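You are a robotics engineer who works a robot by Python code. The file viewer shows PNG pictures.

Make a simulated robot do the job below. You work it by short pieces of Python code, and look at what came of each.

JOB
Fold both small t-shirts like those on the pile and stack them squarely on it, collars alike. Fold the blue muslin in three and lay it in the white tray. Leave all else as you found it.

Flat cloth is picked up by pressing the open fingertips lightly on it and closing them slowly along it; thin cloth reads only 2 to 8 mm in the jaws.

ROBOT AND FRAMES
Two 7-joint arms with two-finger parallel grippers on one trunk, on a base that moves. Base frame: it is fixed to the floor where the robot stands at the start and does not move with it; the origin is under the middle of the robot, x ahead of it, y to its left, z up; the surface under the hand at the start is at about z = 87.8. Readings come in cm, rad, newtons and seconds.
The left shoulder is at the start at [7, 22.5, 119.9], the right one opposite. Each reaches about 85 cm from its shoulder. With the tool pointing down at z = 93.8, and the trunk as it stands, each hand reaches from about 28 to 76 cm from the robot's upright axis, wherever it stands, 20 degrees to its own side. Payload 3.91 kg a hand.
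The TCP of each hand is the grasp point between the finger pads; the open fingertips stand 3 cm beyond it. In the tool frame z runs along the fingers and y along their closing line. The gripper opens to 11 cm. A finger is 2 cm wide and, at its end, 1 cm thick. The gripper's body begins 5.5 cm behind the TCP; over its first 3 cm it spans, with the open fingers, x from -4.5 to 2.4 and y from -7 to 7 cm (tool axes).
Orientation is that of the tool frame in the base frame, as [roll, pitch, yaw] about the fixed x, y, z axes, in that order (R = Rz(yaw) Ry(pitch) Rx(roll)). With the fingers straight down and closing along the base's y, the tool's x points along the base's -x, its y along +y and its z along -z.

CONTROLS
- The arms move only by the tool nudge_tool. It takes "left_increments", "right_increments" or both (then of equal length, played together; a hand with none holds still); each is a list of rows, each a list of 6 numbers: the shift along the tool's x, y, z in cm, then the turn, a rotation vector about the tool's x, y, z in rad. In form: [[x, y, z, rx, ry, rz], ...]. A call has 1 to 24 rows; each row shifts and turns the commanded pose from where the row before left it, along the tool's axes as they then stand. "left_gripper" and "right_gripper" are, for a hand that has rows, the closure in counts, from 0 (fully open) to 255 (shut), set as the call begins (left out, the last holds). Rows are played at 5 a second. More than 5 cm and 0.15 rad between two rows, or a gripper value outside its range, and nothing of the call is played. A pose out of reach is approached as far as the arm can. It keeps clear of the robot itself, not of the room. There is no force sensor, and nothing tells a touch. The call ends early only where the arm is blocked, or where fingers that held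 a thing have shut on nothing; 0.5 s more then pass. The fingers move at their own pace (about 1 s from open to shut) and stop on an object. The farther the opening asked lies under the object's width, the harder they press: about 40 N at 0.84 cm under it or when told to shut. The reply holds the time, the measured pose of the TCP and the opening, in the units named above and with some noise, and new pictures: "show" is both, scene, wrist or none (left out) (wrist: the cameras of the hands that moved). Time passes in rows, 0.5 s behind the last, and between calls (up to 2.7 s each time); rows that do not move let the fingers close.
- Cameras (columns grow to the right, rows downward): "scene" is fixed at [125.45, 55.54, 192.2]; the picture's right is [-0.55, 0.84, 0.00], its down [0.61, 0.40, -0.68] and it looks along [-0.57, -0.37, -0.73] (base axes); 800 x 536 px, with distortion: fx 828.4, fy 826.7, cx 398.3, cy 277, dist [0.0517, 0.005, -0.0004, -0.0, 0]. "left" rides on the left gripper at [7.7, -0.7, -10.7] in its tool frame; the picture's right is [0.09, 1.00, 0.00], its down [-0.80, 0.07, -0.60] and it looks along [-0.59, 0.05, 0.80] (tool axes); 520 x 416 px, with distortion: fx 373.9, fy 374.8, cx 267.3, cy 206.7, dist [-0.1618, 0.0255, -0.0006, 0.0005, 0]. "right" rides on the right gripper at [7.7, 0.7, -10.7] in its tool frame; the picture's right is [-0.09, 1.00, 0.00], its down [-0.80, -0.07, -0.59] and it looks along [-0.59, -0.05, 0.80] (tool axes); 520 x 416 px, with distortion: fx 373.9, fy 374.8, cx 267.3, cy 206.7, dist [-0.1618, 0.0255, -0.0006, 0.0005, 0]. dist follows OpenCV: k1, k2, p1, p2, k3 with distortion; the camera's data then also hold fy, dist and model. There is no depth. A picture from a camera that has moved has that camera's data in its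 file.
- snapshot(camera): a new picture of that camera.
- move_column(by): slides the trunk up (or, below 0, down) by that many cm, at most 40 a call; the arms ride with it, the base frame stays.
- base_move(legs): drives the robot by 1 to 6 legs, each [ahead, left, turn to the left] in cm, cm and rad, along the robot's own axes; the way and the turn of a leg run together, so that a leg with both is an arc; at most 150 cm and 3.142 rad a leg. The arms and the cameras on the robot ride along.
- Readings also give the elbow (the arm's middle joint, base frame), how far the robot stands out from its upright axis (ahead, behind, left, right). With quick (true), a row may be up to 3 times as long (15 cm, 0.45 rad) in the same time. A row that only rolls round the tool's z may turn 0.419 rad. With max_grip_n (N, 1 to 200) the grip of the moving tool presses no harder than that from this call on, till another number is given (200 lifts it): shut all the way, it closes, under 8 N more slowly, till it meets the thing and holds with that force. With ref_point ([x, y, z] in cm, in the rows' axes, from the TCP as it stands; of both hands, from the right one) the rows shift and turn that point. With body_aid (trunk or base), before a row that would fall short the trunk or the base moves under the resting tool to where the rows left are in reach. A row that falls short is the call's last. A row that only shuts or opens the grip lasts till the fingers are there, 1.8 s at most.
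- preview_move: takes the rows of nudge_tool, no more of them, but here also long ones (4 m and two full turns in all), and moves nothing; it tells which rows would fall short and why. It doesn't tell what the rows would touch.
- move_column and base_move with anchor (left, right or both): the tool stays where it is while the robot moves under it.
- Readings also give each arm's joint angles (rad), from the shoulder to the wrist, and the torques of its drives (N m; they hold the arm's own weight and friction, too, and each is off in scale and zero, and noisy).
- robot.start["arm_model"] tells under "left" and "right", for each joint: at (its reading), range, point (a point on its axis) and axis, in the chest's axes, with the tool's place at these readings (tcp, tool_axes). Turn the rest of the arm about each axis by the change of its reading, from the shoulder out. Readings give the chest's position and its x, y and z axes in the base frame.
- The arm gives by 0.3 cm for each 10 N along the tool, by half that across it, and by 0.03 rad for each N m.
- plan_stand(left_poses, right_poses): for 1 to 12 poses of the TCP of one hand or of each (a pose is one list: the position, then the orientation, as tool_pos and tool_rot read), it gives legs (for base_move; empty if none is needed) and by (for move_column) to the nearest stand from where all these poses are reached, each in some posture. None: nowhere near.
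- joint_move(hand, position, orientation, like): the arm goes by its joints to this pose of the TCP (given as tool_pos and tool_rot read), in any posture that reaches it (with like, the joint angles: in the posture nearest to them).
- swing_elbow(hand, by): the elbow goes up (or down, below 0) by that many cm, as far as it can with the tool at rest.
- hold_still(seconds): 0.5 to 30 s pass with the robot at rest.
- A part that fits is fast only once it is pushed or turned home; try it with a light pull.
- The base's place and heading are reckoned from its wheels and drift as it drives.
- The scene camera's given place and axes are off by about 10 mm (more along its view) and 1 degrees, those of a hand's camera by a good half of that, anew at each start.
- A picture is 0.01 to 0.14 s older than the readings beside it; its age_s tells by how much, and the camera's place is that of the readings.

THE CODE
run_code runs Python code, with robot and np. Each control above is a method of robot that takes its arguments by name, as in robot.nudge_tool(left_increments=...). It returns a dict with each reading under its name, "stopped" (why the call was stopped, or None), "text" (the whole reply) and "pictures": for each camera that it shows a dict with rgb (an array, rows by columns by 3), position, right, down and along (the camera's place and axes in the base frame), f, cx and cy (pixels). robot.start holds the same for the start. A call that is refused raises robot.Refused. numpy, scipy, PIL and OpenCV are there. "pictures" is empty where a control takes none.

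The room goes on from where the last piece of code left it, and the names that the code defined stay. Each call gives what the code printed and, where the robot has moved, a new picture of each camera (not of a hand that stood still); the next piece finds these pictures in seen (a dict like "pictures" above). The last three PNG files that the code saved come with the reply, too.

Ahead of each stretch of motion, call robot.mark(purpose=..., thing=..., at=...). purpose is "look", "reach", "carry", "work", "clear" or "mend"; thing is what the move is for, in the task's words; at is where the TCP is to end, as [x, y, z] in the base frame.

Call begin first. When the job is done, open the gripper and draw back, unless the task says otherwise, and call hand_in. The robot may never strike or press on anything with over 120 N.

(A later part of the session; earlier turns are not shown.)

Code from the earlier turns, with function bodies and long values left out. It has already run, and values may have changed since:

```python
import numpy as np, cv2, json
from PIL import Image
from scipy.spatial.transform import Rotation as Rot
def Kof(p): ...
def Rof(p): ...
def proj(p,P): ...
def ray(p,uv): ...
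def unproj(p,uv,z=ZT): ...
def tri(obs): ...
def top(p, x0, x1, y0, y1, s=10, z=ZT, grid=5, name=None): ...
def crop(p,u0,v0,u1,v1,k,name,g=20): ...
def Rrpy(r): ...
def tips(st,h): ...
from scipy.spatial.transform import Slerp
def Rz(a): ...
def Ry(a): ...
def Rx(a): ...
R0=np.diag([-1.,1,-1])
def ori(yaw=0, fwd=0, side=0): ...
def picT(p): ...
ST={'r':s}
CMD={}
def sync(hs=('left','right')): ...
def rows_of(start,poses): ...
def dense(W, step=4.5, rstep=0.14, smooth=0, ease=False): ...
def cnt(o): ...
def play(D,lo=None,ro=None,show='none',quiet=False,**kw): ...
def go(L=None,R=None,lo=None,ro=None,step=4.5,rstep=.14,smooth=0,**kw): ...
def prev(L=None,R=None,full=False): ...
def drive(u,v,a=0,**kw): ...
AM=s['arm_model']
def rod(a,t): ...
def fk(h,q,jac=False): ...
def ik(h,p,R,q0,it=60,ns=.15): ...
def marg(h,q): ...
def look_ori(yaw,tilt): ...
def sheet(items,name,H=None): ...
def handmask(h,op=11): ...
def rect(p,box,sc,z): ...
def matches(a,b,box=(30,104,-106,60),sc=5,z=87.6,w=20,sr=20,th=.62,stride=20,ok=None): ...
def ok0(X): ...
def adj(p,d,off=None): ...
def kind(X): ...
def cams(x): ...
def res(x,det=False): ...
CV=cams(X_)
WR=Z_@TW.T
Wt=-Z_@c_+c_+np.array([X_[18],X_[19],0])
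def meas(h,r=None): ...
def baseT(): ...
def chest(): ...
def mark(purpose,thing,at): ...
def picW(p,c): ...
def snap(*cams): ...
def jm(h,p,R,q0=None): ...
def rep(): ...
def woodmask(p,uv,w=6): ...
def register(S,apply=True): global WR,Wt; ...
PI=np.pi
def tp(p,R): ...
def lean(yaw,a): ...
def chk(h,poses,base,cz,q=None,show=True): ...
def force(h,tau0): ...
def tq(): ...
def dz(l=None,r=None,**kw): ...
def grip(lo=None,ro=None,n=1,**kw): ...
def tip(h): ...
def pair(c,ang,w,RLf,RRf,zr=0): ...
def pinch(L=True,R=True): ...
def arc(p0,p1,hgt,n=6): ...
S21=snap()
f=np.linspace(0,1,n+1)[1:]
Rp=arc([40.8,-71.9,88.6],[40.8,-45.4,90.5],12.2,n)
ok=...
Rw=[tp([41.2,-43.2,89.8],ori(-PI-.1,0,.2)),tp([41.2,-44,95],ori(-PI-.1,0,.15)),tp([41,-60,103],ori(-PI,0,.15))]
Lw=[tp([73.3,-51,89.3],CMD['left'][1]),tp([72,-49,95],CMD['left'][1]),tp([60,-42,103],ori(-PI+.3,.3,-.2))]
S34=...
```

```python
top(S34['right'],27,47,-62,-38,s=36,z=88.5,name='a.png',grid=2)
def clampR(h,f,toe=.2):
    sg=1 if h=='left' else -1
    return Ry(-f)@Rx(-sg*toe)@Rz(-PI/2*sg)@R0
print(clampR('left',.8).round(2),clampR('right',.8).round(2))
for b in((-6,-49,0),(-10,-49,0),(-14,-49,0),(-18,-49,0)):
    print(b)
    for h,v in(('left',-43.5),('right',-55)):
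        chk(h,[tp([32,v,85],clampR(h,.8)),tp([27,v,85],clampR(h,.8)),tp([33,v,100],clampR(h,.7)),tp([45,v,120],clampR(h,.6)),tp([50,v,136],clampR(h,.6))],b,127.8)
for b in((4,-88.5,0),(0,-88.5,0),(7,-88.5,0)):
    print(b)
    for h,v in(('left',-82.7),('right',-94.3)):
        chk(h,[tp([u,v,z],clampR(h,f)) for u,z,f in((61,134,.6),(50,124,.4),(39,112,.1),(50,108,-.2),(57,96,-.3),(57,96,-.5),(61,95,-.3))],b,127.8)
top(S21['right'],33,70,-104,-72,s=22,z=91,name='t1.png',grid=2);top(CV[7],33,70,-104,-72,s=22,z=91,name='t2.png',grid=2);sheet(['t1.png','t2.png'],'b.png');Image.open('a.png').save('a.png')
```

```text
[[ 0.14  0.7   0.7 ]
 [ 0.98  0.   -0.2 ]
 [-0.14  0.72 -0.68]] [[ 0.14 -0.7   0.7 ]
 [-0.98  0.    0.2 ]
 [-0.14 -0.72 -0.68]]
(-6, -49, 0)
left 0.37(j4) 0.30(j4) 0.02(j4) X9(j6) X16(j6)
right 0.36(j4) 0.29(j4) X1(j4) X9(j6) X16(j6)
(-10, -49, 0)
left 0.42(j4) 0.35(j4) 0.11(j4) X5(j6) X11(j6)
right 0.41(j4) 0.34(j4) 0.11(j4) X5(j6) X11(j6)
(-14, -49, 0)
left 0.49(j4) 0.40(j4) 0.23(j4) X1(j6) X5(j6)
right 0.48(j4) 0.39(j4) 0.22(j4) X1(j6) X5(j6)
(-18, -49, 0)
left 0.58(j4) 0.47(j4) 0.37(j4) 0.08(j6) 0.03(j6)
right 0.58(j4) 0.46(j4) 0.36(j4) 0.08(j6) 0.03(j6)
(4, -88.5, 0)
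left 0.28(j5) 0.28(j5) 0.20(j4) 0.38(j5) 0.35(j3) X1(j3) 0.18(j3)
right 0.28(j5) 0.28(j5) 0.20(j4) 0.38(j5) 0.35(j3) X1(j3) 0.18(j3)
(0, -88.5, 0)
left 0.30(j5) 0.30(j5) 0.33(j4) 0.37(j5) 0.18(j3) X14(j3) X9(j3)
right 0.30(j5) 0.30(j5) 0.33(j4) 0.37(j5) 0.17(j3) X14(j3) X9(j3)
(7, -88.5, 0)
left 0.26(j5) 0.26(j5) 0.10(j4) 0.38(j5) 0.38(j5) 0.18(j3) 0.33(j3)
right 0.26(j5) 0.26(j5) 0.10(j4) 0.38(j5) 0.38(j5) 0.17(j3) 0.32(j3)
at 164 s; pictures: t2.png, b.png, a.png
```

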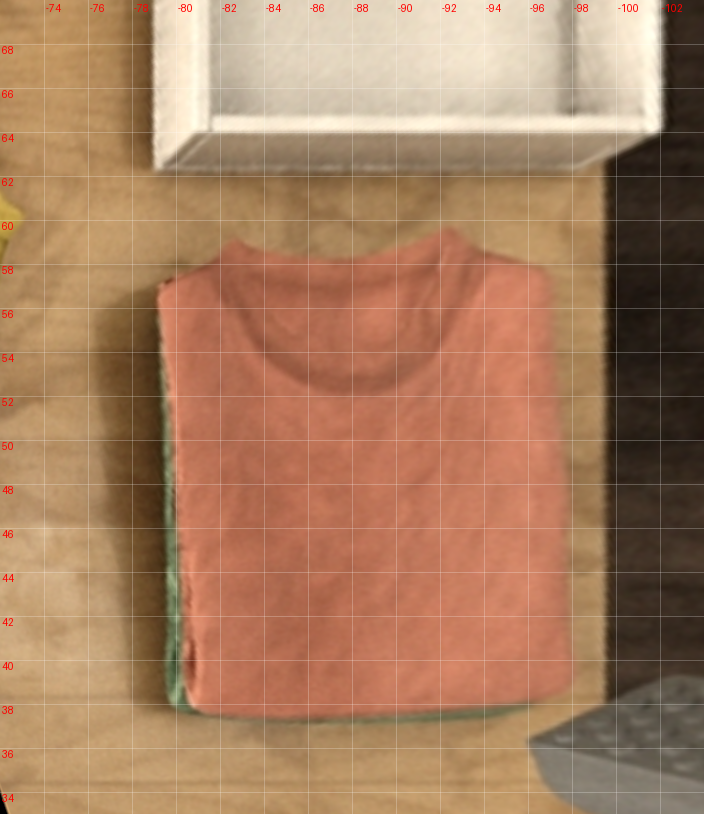

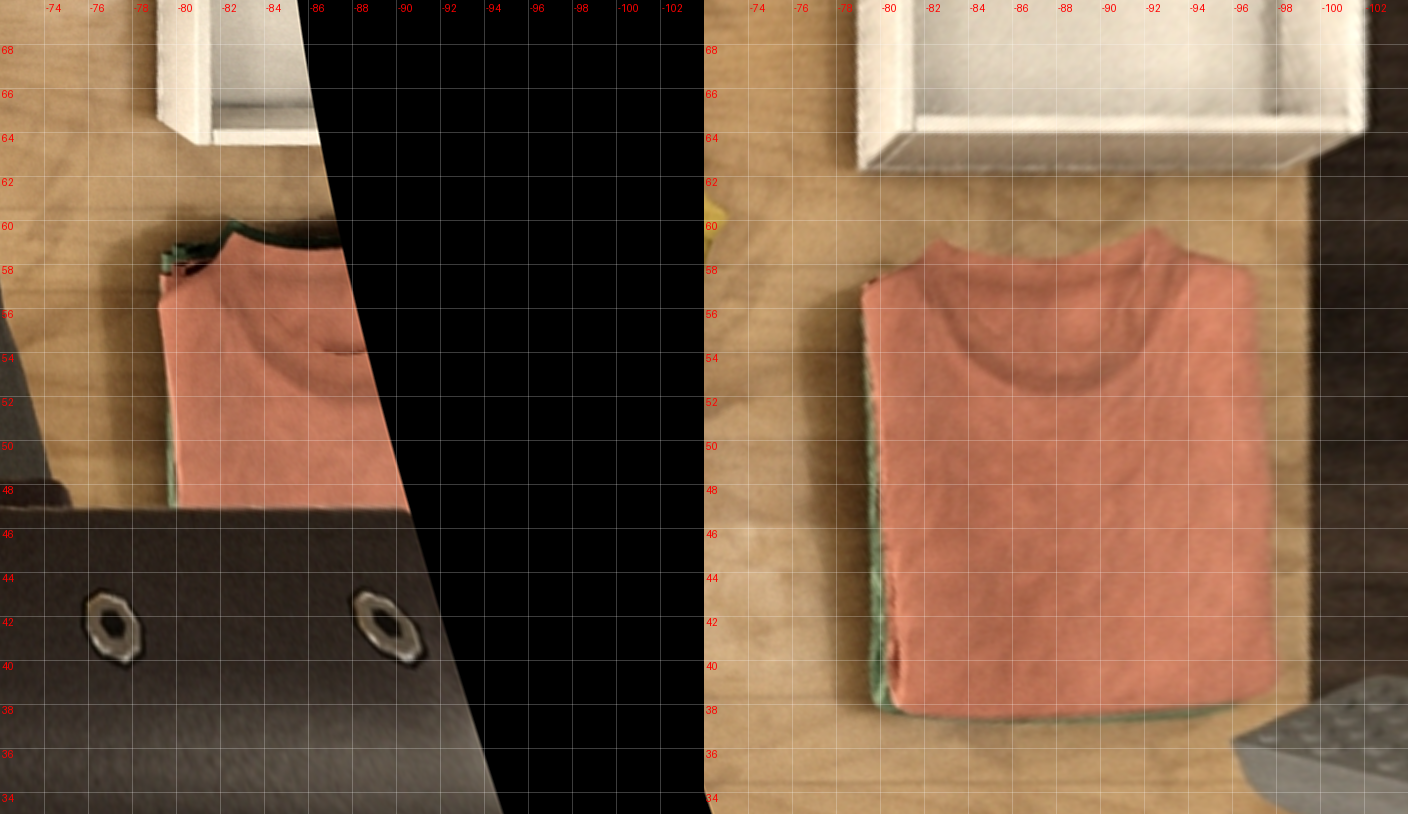

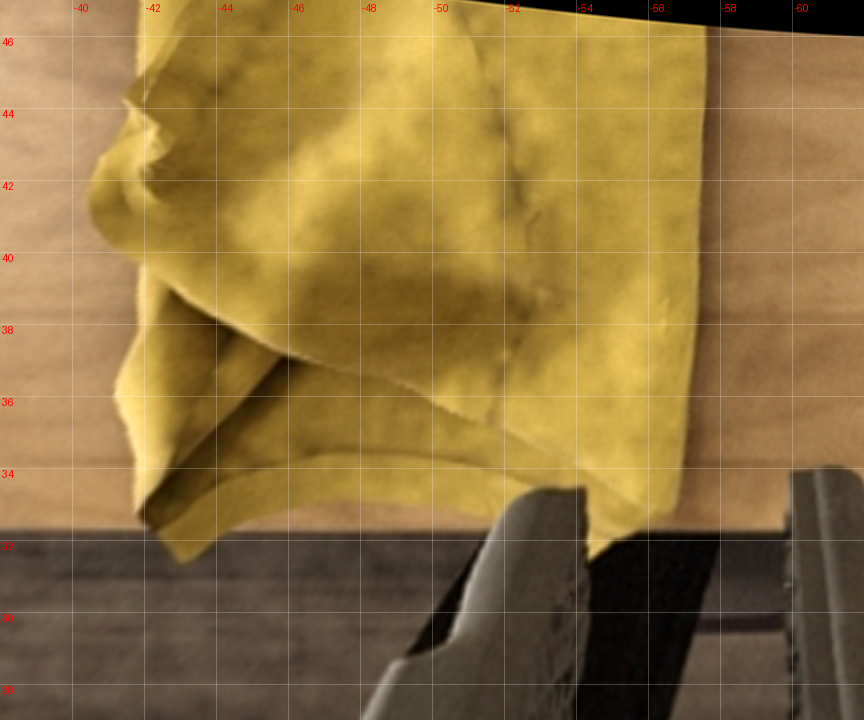

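```python
def trace(h,poses,base,cz,q=None,start=None,verbose=False):
    C=Rz(base[2]);c=np.array([base[0],base[1],cz])+C@[.3,.2,0]
    q=np.array(ST['r'][h+'_joint angles']) if q is None else q
    p0,Q0,_=fk(h,q);out=[];l=AM[h]['lim']
    for p,R in poses:
        pl,Rl=C.T@(np.array(p)-c),C.T@R
        sl=Slerp([0,1],Rot.from_matrix([Q0,Rl]));m=max(2,int(np.linalg.norm(pl-p0)/4)+1,int(np.linalg.norm(Rot.from_matrix(Rl@Q0.T).as_rotvec())/.15)+1)
        worst=0
        for t in np.linspace(0,1,m+1)[1:]:
            q,e=ik(h,p0+(pl-p0)*t,sl(t).as_matrix(),q,it=14,ns=.2);worst=max(worst,e)
        p0,Q0=pl,Rl;mm=np.minimum(q-l[:,0],l[:,1]-q)
        out.append((f'{mm.min():.2f}(j{mm.argmin()+1})' if worst<.4 else f'X{worst:.0f}(j{mm.argmin()+1})')+(str(q.round(1)) if verbose else ''))
    print(h,' '.join(out));return q
for b in((-10,-49,0),(-15,-49,0),(-20,-49,0)):
    print(b)
    for h,v in(('left',-43),('right',-55.5)):
        trace(h,[tp([32,v,94],clampR(h,.6)),tp([32,v,85],clampR(h,.8)),tp([27,v,85],clampR(h,.8)),tp([35,v,100],clampR(h,.6)),tp([45,v,120],clampR(h,.5)),tp([45,v,136],clampR(h,.5))],b,127.8,verbose=(h=='left'))
```

```text
(-10, -49, 0)
left 0.23(j4)[ 1.5  0.7 -1.9  2.3 -1.  -0.8  1.3] 0.10(j3)[ 1.5  0.5 -2.5  2.1  0.2 -1.1  0.6] X10(j3)[ 1.5  0.4 -2.5  2.2  0.5 -1.3  0.5] 0.04(j5)[ 1.2  0.7 -1.3  2.2 -1.4 -0.8  1.3] 0.23(j5)[ 2.2  0.6 -1.8  1.8 -1.2  0.1  1.3] 0.21(j5)[ 2.6  0.4 -1.9  1.5 -1.3  0.6  1.1]
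right 0.23(j4) 0.13(j3) X7(j3) X1(j5) 0.23(j5) 0.21(j5)
(-15, -49, 0)
left 0.37(j4)[ 1.5  0.7 -1.9  2.1 -0.9 -0.7  1.2] 0.37(j3)[ 1.3  0.7 -2.2  2.   0.  -1.   0.4] 0.26(j3)[ 1.3  0.7 -2.3  2.1  0.4 -1.1  0.2] 0.15(j5)[ 1.2  0.7 -1.3  2.1 -1.3 -0.7  1.1] 0.22(j5)[ 2.1  0.5 -1.7  1.6 -1.2  0.1  1.1] 0.22(j5)[ 2.5  0.3 -2.   1.3 -1.2  0.6  1. ]
right 0.37(j4) 0.44(j3) 0.33(j3) 0.13(j5) 0.22(j5) 0.21(j5)
(-20, -49, 0)
left 0.53(j4)[ 1.5  0.7 -1.8  2.  -0.9 -0.6  1. ] 0.53(j3)[ 1.2  0.7 -2.   1.9 -0.1 -0.9  0.5] 0.50(j4)[ 1.2  0.7 -2.1  2.   0.1 -1.   0.3] 0.26(j5)[ 1.3  0.7 -1.3  1.9 -1.2 -0.6  0.9] 0.21(j5)[ 2.   0.4 -1.7  1.4 -1.3  0.1  0.9] 0.21(j5)[ 2.4  0.2 -2.1  1.  -1.3  0.7  0.9]
right 0.53(j4) 0.60(j3) 0.50(j4) 0.25(j5) 0.21(j5) 0.21(j5)
at 164 s; pictures: none, as the robot has not moved
```

```python
def upose(h,U,o,f=.8,toe=.2):
    R=clampR(h,f,toe);c=R[:,1]*np.sign(R[2,1]);return tp(np.array(U,float)-o/2*c,R)
mark('reach','yellow t-shirt shoulders',[30,-49,92])
drive(-16,-49,0)
Lw=[upose('left',[34,-40,100],9,.6),upose('left',[35.3,-42.9,93],9)];Rw=[upose('right',[31,-60,101],9,.5),upose('right',[35.3,-55.5,93],9)]
if 'every row' in prev(Lw,Rw)['text']:
    go(Lw,Rw,lo=9,ro=9,smooth=1)
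    S35=snap();top(S35['left'],24,50,-62,-36,s=26,z=88.3,name='t1.png',grid=2);top(S35['right'],24,50,-62,-36,s=26,z=88.3,name='t2.png',grid=2);top(S35['scene'],24,50,-62,-36,s=26,z=88.3,name='t3.png',grid=2);sheet(['t1.png','t2.png','t3.png'],'a.png');Image.open('a.png').save('a.png')
```

```text
left tcp [ 27.09 -21.88 105.82] tip [ 28.16 -21.94 103.02] err [0. 0. 0.] 0.0 open 2.21 q [ 2.1   1.27 -2.02  2.31 -1.3  -0.14  0.26]
right tcp [ 20.63 -47.32 105.83] tip [ 20.41 -46.94 102.86] err [0. 0. 0.] 0.0 open 2.45 q [ 1.95  0.33 -1.79  2.02 -1.18  0.33 -0.34]
t 166.1 base [-15.402 -49.157   0.015] chest z 127.65 stopped None
every row is in reach
left tcp [ 30.14 -42.11  91.72] tip [ 32.26 -42.71  89.68] err [ 0.09  0.19 -0.1 ] 0.002 open 9.04 q [ 1.59  0.61 -2.28  2.13 -0.29 -1.    0.86]
right tcp [ 30.21 -55.91  91.82] tip [ 32.31 -55.3   89.77] err [ 0.16  0.18 -0.  ] 0.007 open 9.04 q [ 1.5   0.72 -2.19  2.15 -0.27 -1.03  0.75]
t 170.9 base [-15.39  -49.15    0.015] chest z 127.61 stopped None
at 171 s; pictures: scene, right, left, t1.png, t2.png, t3.png
```

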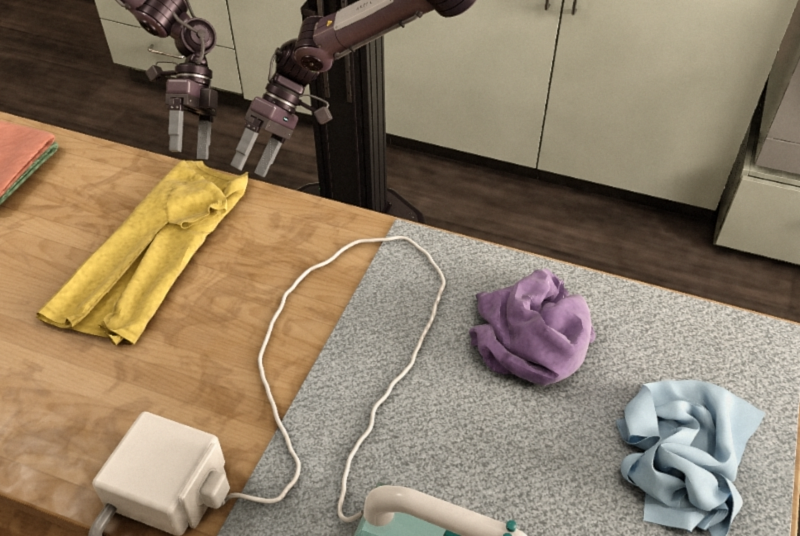

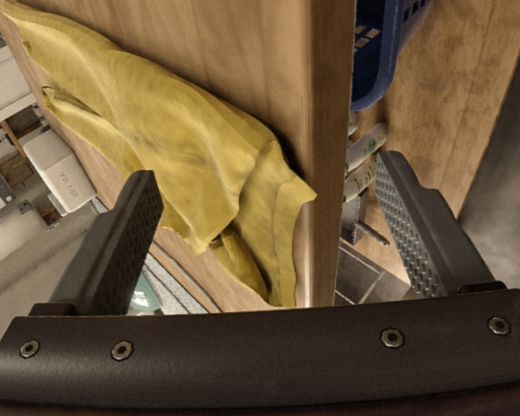

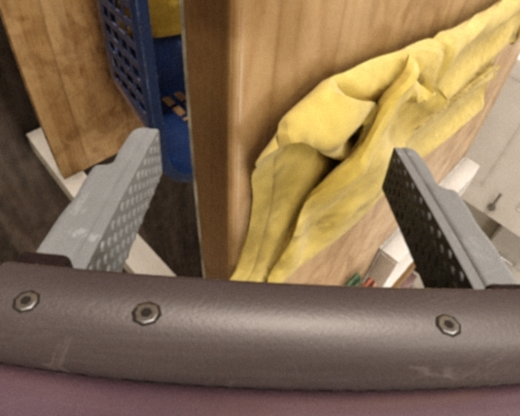

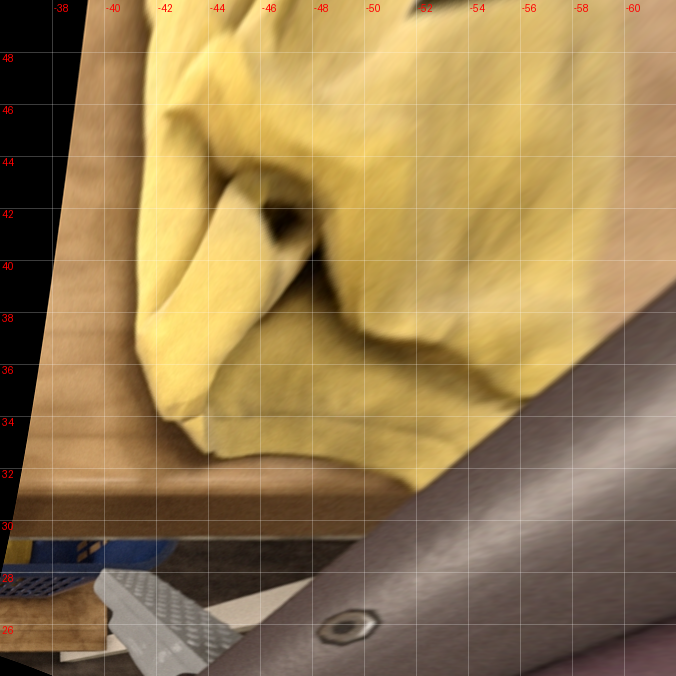

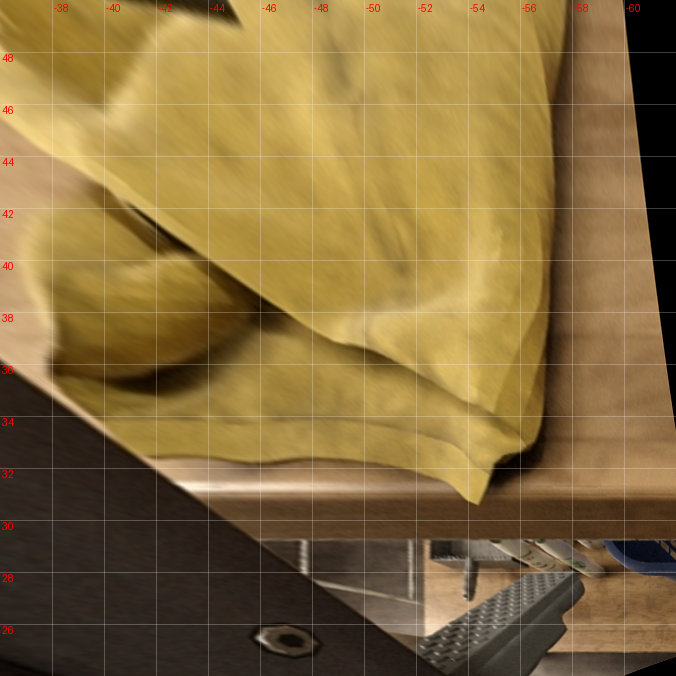

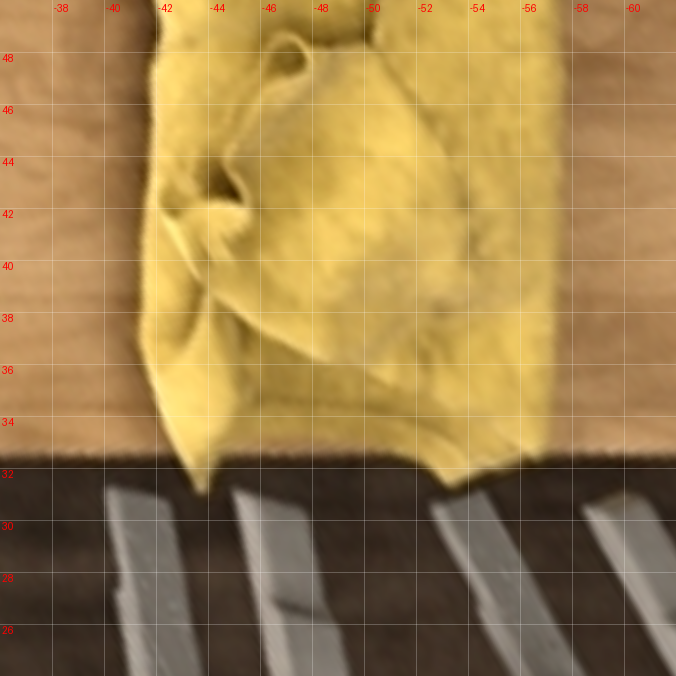

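```python
def shift(du,dv,da=0,c=None):
    global WR,Wt
    Z=Rz(da);c=np.r_[baseT()[:2],0] if c is None else np.r_[c[:2],0];t=c-Z@c+[du,dv,0];WR=Z@WR;Wt=Z@Wt+t
    for h in CMD: CMD[h]=(Z@CMD[h][0]+t,Z@CMD[h][1])
def Upt(h):
    p,R=meas(h);c=R[:,1]*np.sign(R[2,1]);return (p+3*R[:,2]+ST['r'][h+'_opening']/2*c).round(2)
shift(.75,-.2)
mark('reach','yellow t-shirt shoulders',[30,-49,87])
go([upose('left',[35.5,-43.0,90],9),upose('left',[35.5,-43.0,88.2],9)],[upose('right',[35.2,-55.5,90],9),upose('right',[35.2,-55.5,88.1],9)],step=[2,1])
print(Upt('left'),Upt('right'))
```

```text
left tcp [ 30.39 -42.21  87.  ] tip [ 32.51 -42.8   84.96] err [ 0.14  0.2  -0.02] 0.004 open 9.04 q [ 1.42  0.62 -2.31  2.03  0.02 -1.01  0.56]
right tcp [ 30.18 -55.94  86.99] tip [ 32.3  -55.33  84.96] err [0.22 0.16 0.07] 0.008 open 9.08 q [ 1.41  0.64 -2.33  2.05  0.06 -1.04  0.56]
t 172.4 base [-14.64  -49.35    0.015] chest z 127.62 stopped None
[ 35.65 -42.8   88.21] [ 35.45 -55.35  88.23]
at 172 s; pictures: scene, right, left
```

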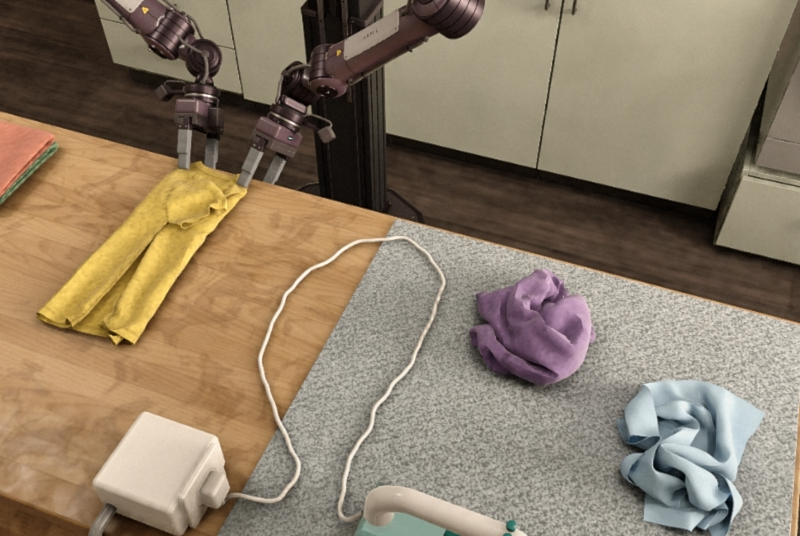

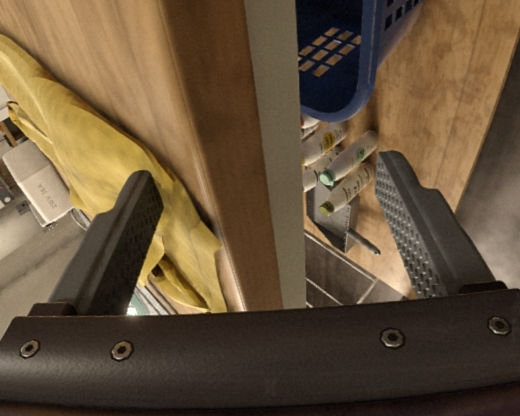

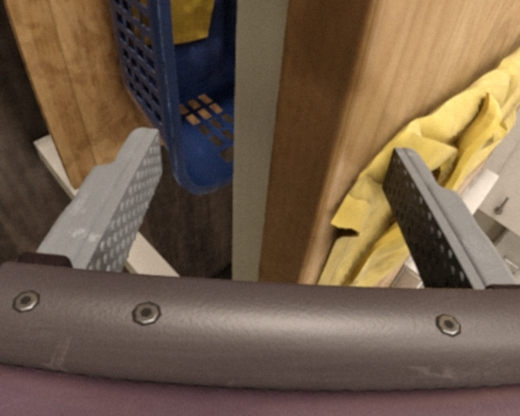

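```python
mark('work','yellow t-shirt: slide collar over the edge',[26.5,-49,87])
go([upose('left',[35.3,-43.0,88.0],9),upose('left',[31.6,-43.0,88.0],9)],[upose('right',[35.0,-55.5,87.95],9),upose('right',[31.5,-55.5,87.95],9)],step=[.4,1])
print(Upt('left'),Upt('right'))
S36=snap();top(S36['scene'],20,80,-70,-30,s=16,z=88.3,name='a.png',grid=5)
```

```text
left tcp [ 26.52 -42.22  86.78] tip [ 28.63 -42.82  84.73] err [ 0.16  0.18 -0.04] 0.002 open 9.04 q [ 1.33  0.65 -2.35  2.1   0.28 -1.09  0.32]
right tcp [ 26.45 -55.98  86.81] tip [ 28.56 -55.37  84.77] err [0.19 0.12 0.04] 0.003 open 9.04 q [ 1.34  0.66 -2.37  2.12  0.31 -1.12  0.32]
t 173.8 base [-14.65  -49.348   0.015] chest z 127.68 stopped None
[ 31.77 -42.82  87.98] [ 31.71 -55.38  88.01]
at 174 s; pictures: scene, right, left, a.png
```

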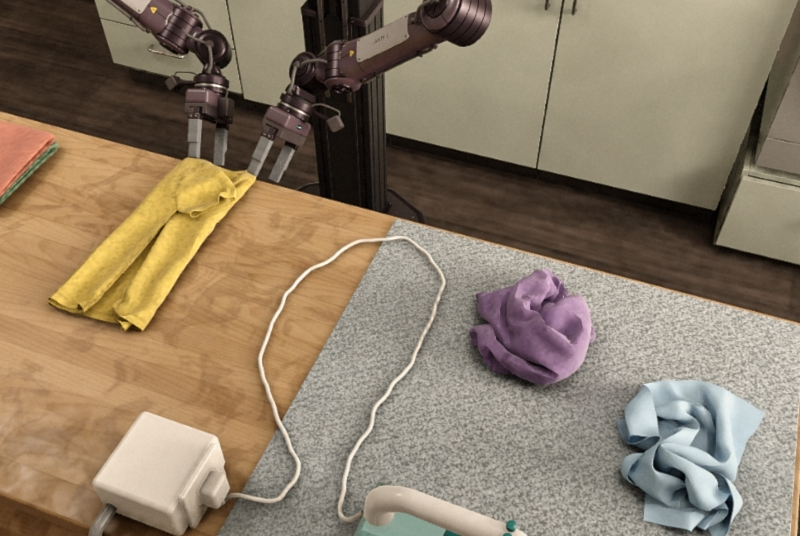

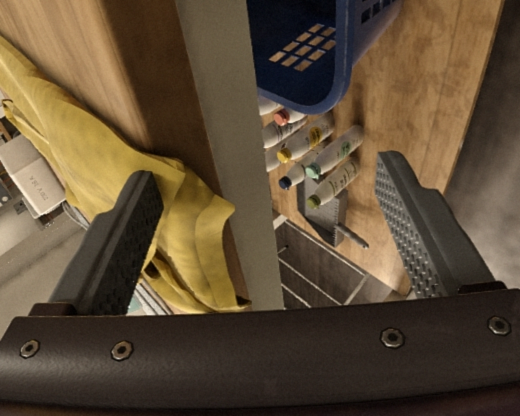

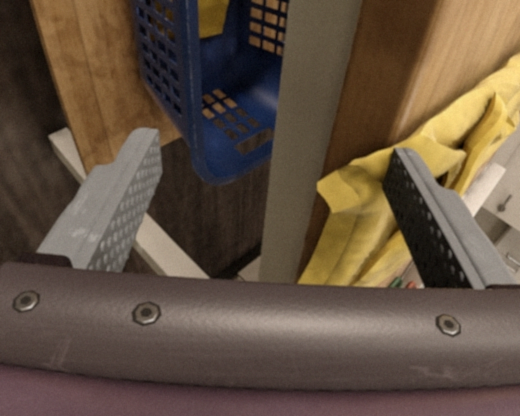

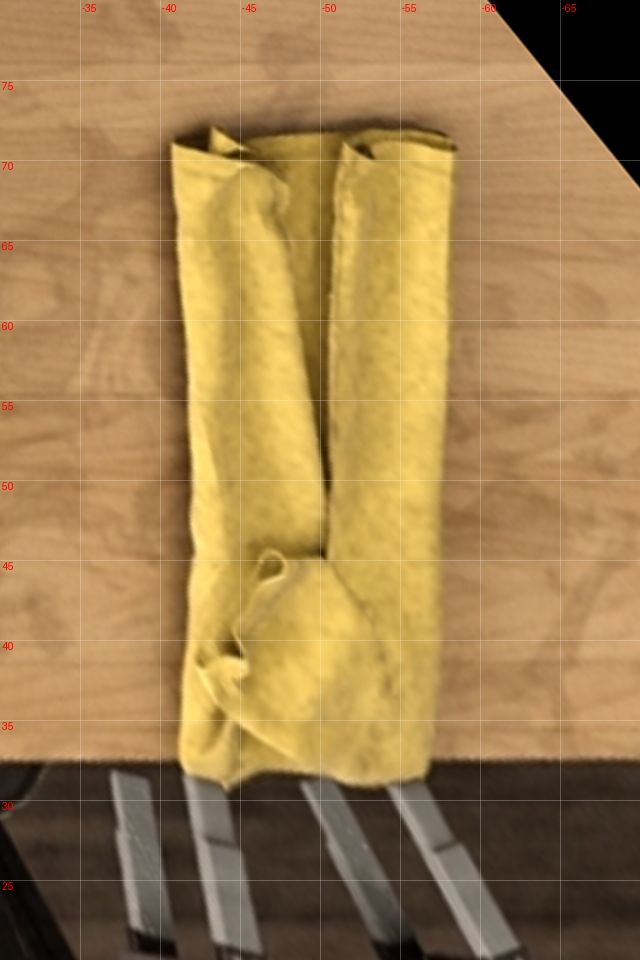

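```python
def atv(p,uv,v):
    d=ray(p,uv);t=(v-p['position'][1])/d[:,1];return (p['position']+d*t[:,None]).round(2)
print(tri([(S36['left'],(317,183)),(S36['right'],(250,303))]))
print(atv(S36['left'],[(317,183)],-44),atv(S36['left'],[(345,168)],-42),atv(S36['right'],[(236,209)],-54),atv(S36['right'],[(185,172)],-56.8))
for f_ in(1.1,1.25,1.4):
    print(f_);prev([upose('left',[31.4,-43,88.4],9,f_),upose('left',[31.4,-43,88.4],0,f_)],[upose('right',[31.3,-55.5,88.4],9,f_),upose('right',[31.3,-55.5,88.4],0,f_)])
```

```text
(array([ 30.14304609, -44.09432885,  85.9729134 ]), [0.00522926381891484, 0.005229263818901267])
[[ 30.05 -44.    86.02]] [[ 29.61 -42.    87.28]] [[ 29.25 -54.    85.95]] [[ 30.01 -56.8   87.37]]
1.1
every row is in reach
1.25
every row is in reach
1.4
every row is in reach
at 174 s; pictures: scene
```

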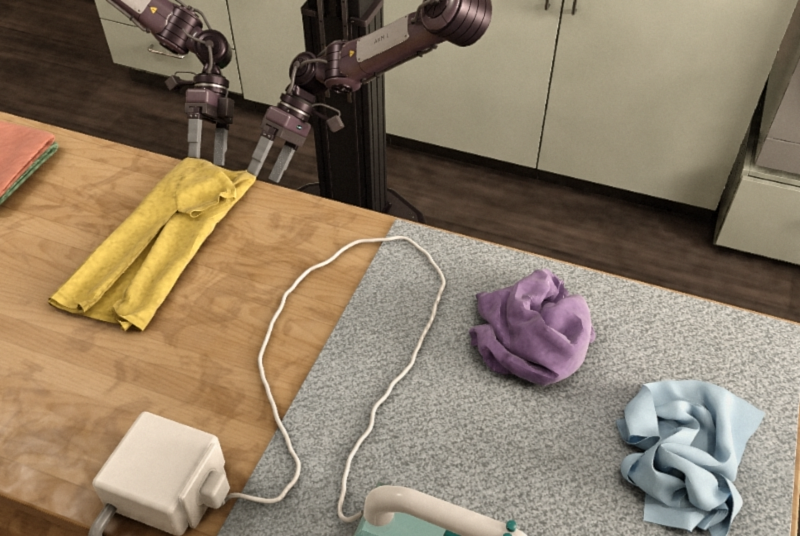

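```python
mark('reach','yellow t-shirt shoulders',[28.5,-49,89])
go([upose('left',[31.3,-43,88.5],9,1.3)],[upose('right',[31.2,-55.6,88.5],9,1.3)],rstep=.12,quiet=True)
go([upose('left',[31.3,-43,88.3],0,1.3)],[upose('right',[31.2,-55.6,88.3],0,1.3)],lo=0,ro=0,step=1.2,max_grip_n=20,quiet=True)
grip(0,0)
```

```text
left tcp [ 28.45 -42.28  89.03] tip [ 31.28 -42.88  88.24] err [-0.02  0.12 -0.06] 0.002 open 4.56 q [ 0.7   0.61 -2.06  1.85  1.39 -0.64 -0.92]
right tcp [ 28.39 -56.    89.1 ] tip [ 31.23 -55.41  88.31] err [0.02 0.19 0.01] 0.002 open 4.08 q [ 0.62  0.63 -1.97  1.87  1.4  -0.61 -0.97]
t 178.7 base [-14.64  -49.35    0.015] chest z 127.68 stopped None
at 179 s; pictures: scene, right, left
```

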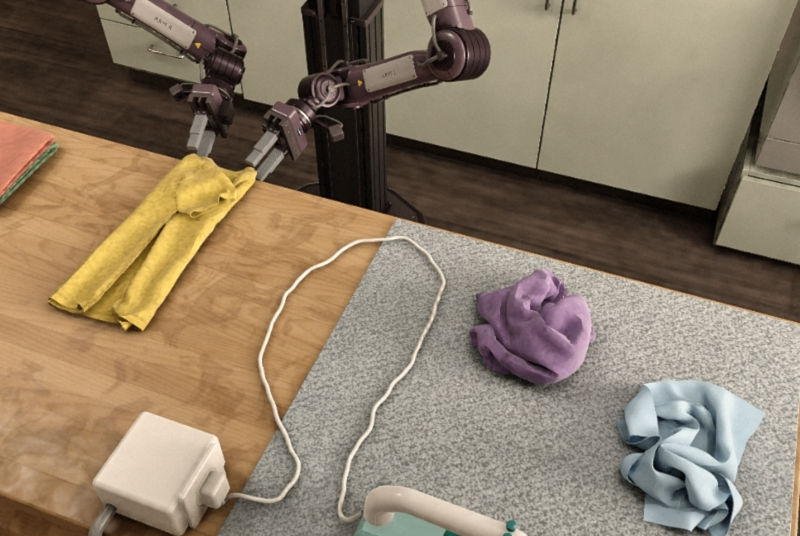

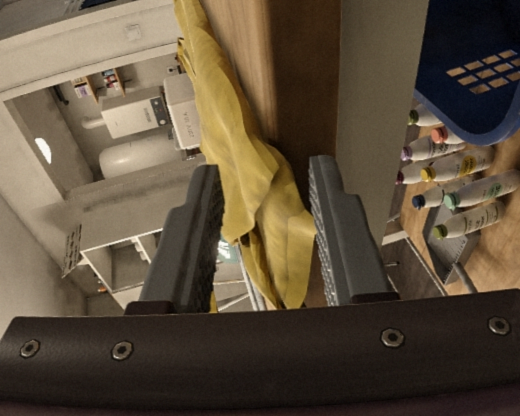

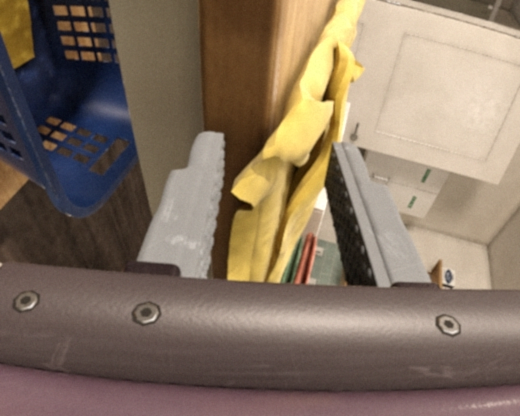

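```python
def shut(L=True,R=True,N=None,below=1.3):
    kw={} if N is None else {'max_grip_n':N}
    for i in range(6):
        grip(0 if L else None,0 if R else None,n=1 if i==0 else 3,quiet=True,**kw)
        o=[ST['r'][h+'_opening'] for h,b in(('left',L),('right',R)) if b]
        if max(o)<below or (i>0 and np.abs(np.array(o)-last).max()<.1): break
        last=np.array(o)
    rep()
shut()
```

```text
left tcp [ 28.47 -42.25  89.07] tip [ 31.3  -42.85  88.29] err [-0.    0.15 -0.02] 0.007 open 0.27 q [ 0.7   0.61 -2.06  1.85  1.39 -0.64 -0.92]
right tcp [ 28.42 -56.03  89.17] tip [ 31.25 -55.44  88.39] err [0.05 0.17 0.08] 0.005 open 0.31 q [ 0.62  0.63 -1.97  1.87  1.39 -0.61 -0.96]
t 181.2 base [-14.64  -49.35    0.015] chest z 127.68 stopped None
at 181 s; pictures: scene, right, left
```

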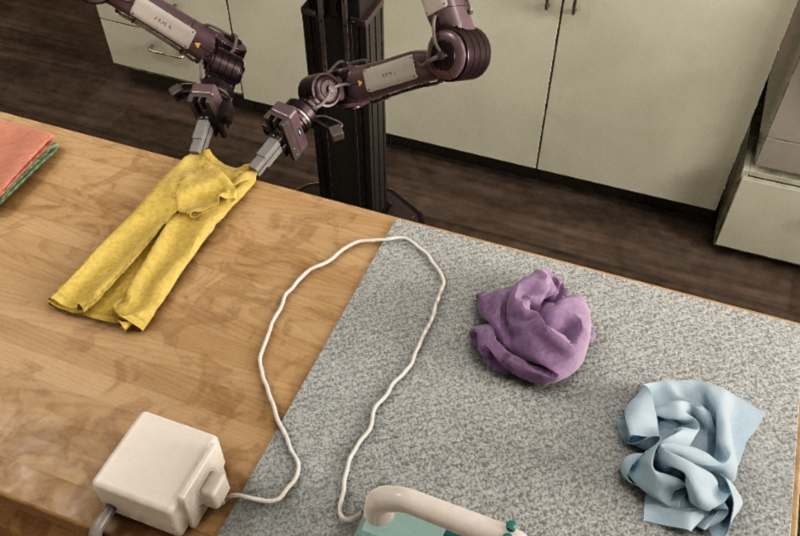

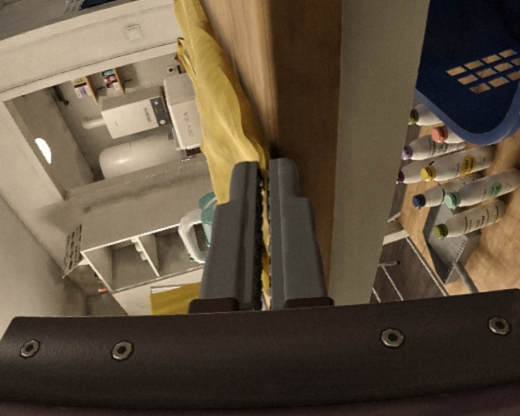

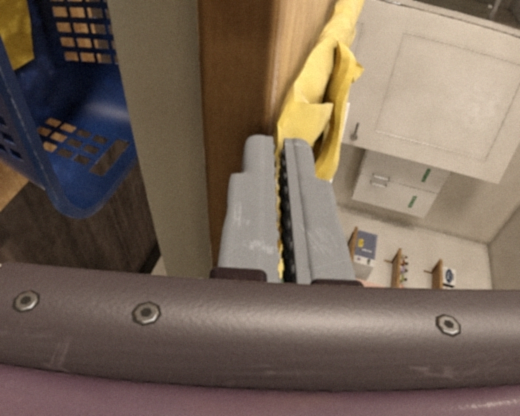

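```python
def both(u,vc,z,f,w=13.2,ang=0,toe=.2):
    Z=Rz(ang);c=np.array([u,vc,z]);d=Z@[0,w/2,0]
    return tp(c+d,Z@clampR('left',f,toe)),tp(c-d,Z@clampR('right',f,toe))
def unzip(l): return [x[0] for x in l],[x[1] for x in l]
Lw,Rw=unzip([both(31.3,-49.3,93,1.15,12.8),both(36,-49.3,104,.8),both(41,-49.3,120,.55),both(42,-49.3,134.5,.55)])
if 'every row' in prev(Lw,Rw)['text']:
    mark('carry','yellow t-shirt to the pile',[41,-49,137])
    go(Lw,Rw,lo=0,ro=0,step=[2,3,3.5,3],rstep=.1,smooth=1,max_grip_n=30)
```

```text
left hand would fall short: row 3, 4 (row 3: joint 6 at its end (1 is at the shoulder); short by 3.8 cm and 0.052 rad; another posture of the arm reaches the last pose; with body_aid the robot looks for a place from which the rows are in reach)
right hand would fall short: row 3, 4 (row 3: joint 6 at its end (1 is at the shoulder); short by 4.1 cm and 0.052 rad; another posture of the arm reaches the last pose; with body_aid the robot looks for a place from which the rows are in reach)
at 181 s; pictures: scene
```

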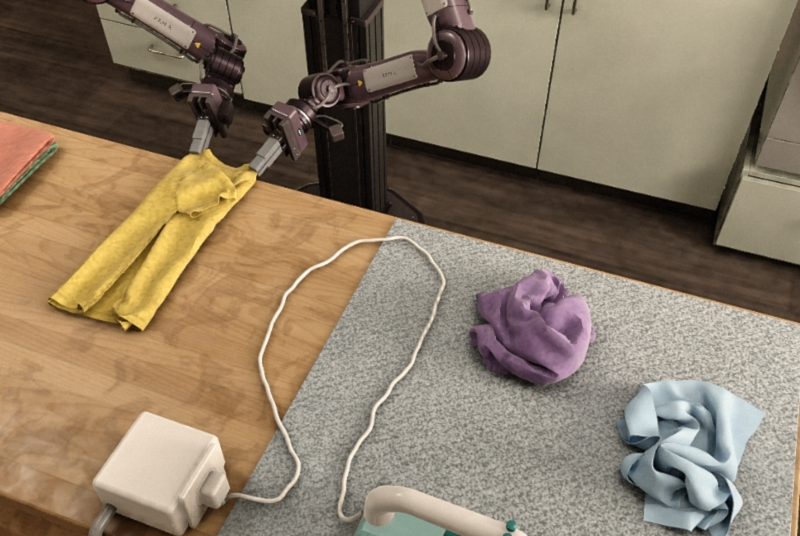

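```python
for path in([(32,91,1.2),(35,92,.8),(38,96,.5),(40,106,.4),(41,120,.45),(42,134.5,.5)],[(32,90.5,1.2),(34,91,.7),(36,93,.4),(39,104,.3),(41,120,.4),(42,134.5,.5)]):
    Lw,Rw=unzip([both(u,-49.3,z,f_) for u,z,f_ in path])
    r=prev(Lw+[both(42,-49.3,112,.1)[0],both(42,-49.3,98,-.2)[0]],Rw+[both(42,-49.3,112,.1)[1],both(42,-49.3,98,-.2)[1]])
    trace('left',Lw,baseT(),127.7,verbose=True)
```

```text
every row is in reach
left 0.33(j5)[ 0.6  0.7 -1.8  2.   1.1 -0.7 -1. ] 0.41(j4)[ 0.5  0.8 -1.1  2.1 -0.2 -1.1 -0.1] X3(j5)[ 0.8  0.5 -0.8  1.8 -1.4 -0.9  0.7] 0.09(j5)[ 1.6  0.6 -1.4  1.8 -1.4 -0.2  1.1] 0.21(j5)[ 2.2  0.6 -1.8  1.7 -1.3  0.2  1.2] 0.22(j5)[ 2.5  0.4 -1.9  1.5 -1.2  0.6  1.1]
every row is in reach
left 0.33(j5)[ 0.6  0.7 -1.8  2.   1.1 -0.7 -1. ] 0.43(j4)[ 0.4  0.7 -0.9  2.1 -0.6 -1.1  0. ] X1(j5)[ 0.8  0.5 -0.9  1.8 -1.4 -0.8  0.8] 0.10(j5)[ 1.6  0.6 -1.5  1.7 -1.4 -0.1  1.1] 0.22(j5)[ 2.2  0.5 -1.8  1.7 -1.3  0.3  1.2] 0.23(j5)[ 2.5  0.4 -1.9  1.5 -1.2  0.6  1.1]
at 181 s; pictures: scene
```

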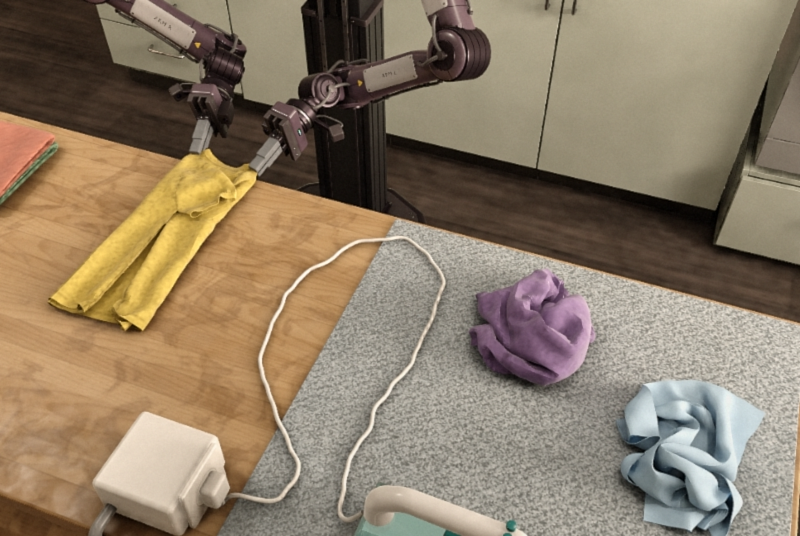

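```python
path=[(31.3,90,1.2),(31.6,91,.8),(32.5,93.5,.42),(37,104,.3),(41,120,.4),(42,134.5,.5)]
Lw,Rw=unzip([both(u,-49.3,z,f_,12.6+min(.6,.2*i)) for i,(u,z,f_) in enumerate(path)])
if 'every row' in prev(Lw,Rw)['text']:
    mark('carry','yellow t-shirt to the pile',[41,-49,137])
    go(Lw,Rw,lo=0,ro=0,step=[2,2,2,3,3.5,3],rstep=.1,smooth=1,max_grip_n=30)
```

```text
every row is in reach
left tcp [ 40.53 -42.03 137.11] tip [ 41.93 -42.63 134.52] err [-0.06  0.08  0.03] 0.004 open 0.24 q [ 2.58  0.4  -1.95  1.49 -1.23  0.58  1.12]
right tcp [ 40.54 -56.5  137.23] tip [ 41.95 -55.9  134.65] err [-0.05 -0.    0.15] 0.001 open 0.27 q [ 2.57  0.44 -1.92  1.51 -1.28  0.54  1.12]
t 187.4 base [-14.64  -49.35    0.015] chest z 127.7 stopped None
at 188 s; pictures: scene, right, left
```

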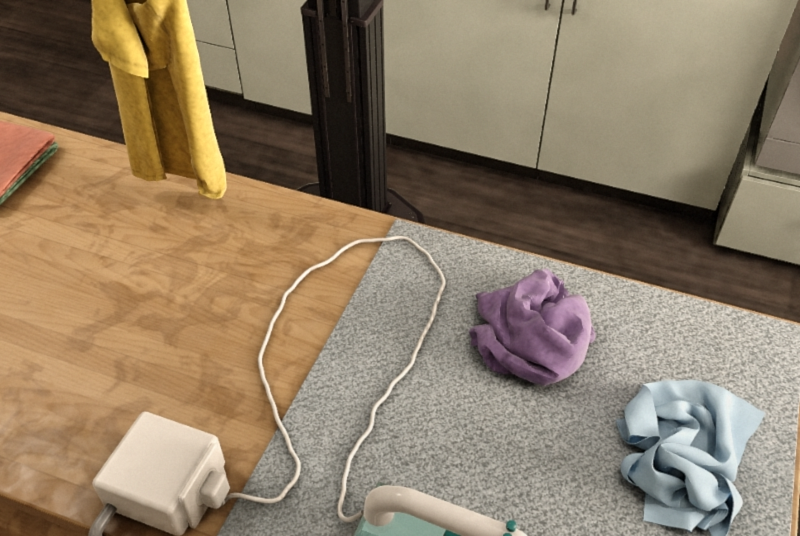

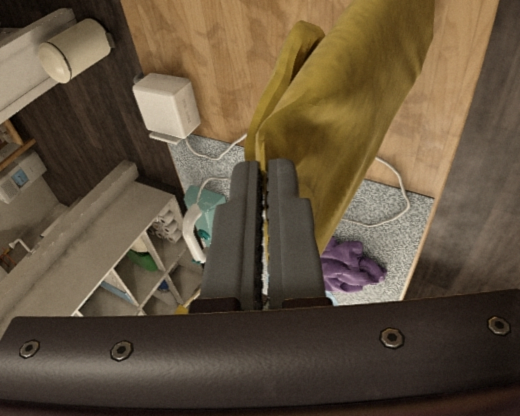

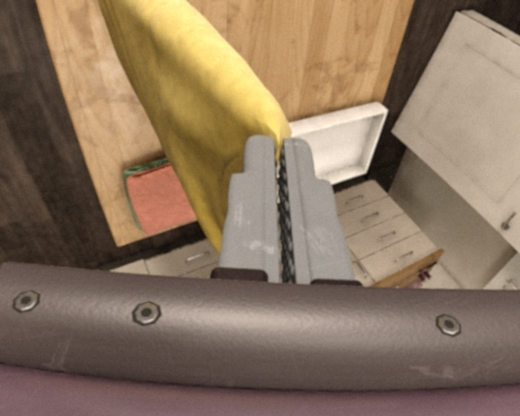

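```python
S37=snap();crop(S37['scene'],70,0,270,220,6,'a.png',10)
def atu(p,uv,u):
    d=ray(p,uv);t=(u-p['position'][0])/d[:,0];return (p['position']+d*t[:,None]).round(2)
for u in(41,42,44): print(u,atu(S37['scene'],[(133,175),(165,177),(197,180),(226,193),(210,198)],u).tolist())
```

```text
41 [[41.0, -61.77, 89.73], [41.0, -54.56, 91.52], [41.0, -47.66, 92.99], [41.0, -42.07, 91.72], [41.0, -45.76, 89.31]]
42 [[42.0, -60.81, 90.83], [42.0, -53.68, 92.6], [42.0, -46.86, 94.05], [42.0, -41.32, 92.79], [42.0, -44.97, 90.41]]
44 [[44.0, -58.89, 93.02], [44.0, -51.91, 94.75], [44.0, -45.24, 96.17], [44.0, -39.83, 94.94], [44.0, -43.4, 92.61]]
at 190 s; pictures: a.png
```

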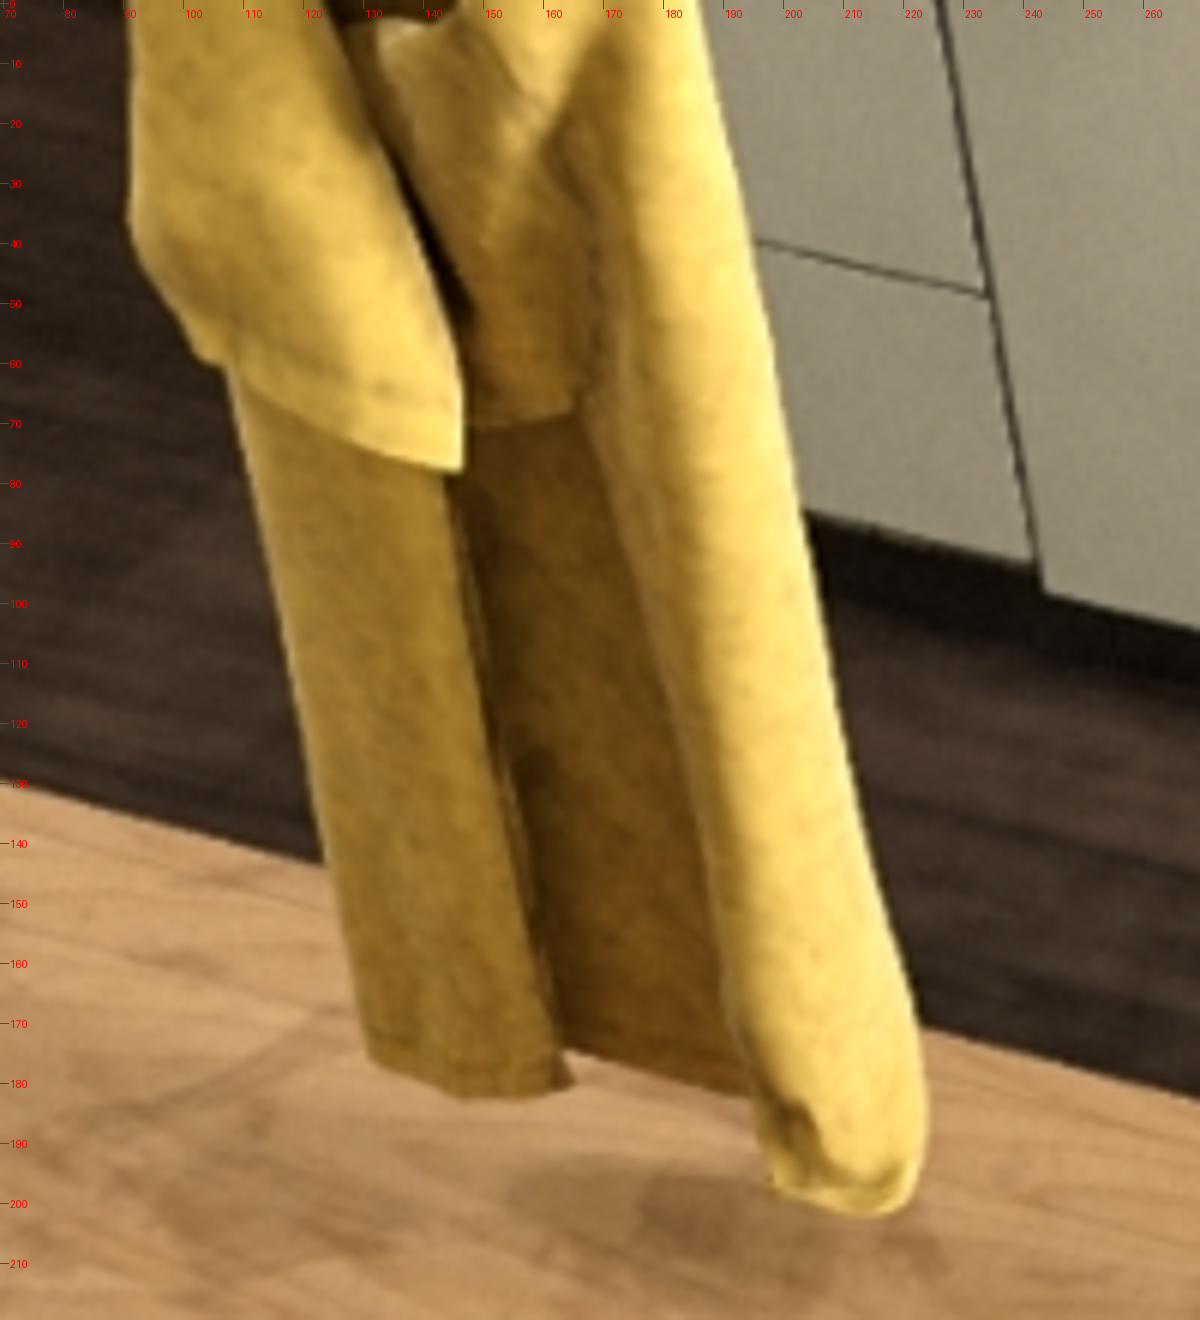

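```python
mark('carry','yellow t-shirt to the pile',[62,-88,137])
drive(6.0,-91,.055)
S38=snap();register(S38,False)
top(S38['left'],28,108,-112,-62,s=12,z=91,name='t1.png',grid=5);top(S38['right'],28,108,-112,-62,s=12,z=91,name='t2.png',grid=5);top(CV[7],28,108,-112,-62,s=12,z=91,name='t3.png',grid=5);sheet(['t1.png','t2.png','t3.png'],'a.png');Image.open('a.png').save('a.png')
```

```text
left tcp [ 60.57 -81.57 137.07] tip [ 61.98 -82.11 134.48] err [0. 0. 0.] 0.0 open 0.24 q [ 2.58  0.4  -1.95  1.49 -1.23  0.58  1.12]
right tcp [ 61.17 -96.08 137.15] tip [ 62.55 -95.43 134.57] err [0. 0. 0.] 0.0 open 0.27 q [ 2.57  0.44 -1.92  1.52 -1.28  0.54  1.12]
t 193.0 base [  5.954 -91.029   0.056] chest z 127.7 stopped None
register: n 14 of 16 at [ 54. -70.] spread [ 5. 15.] shift [-0.72 -0.3 ] turn -0.011
at 194 s; pictures: scene, right, left, t2.png, t3.png, a.png
```

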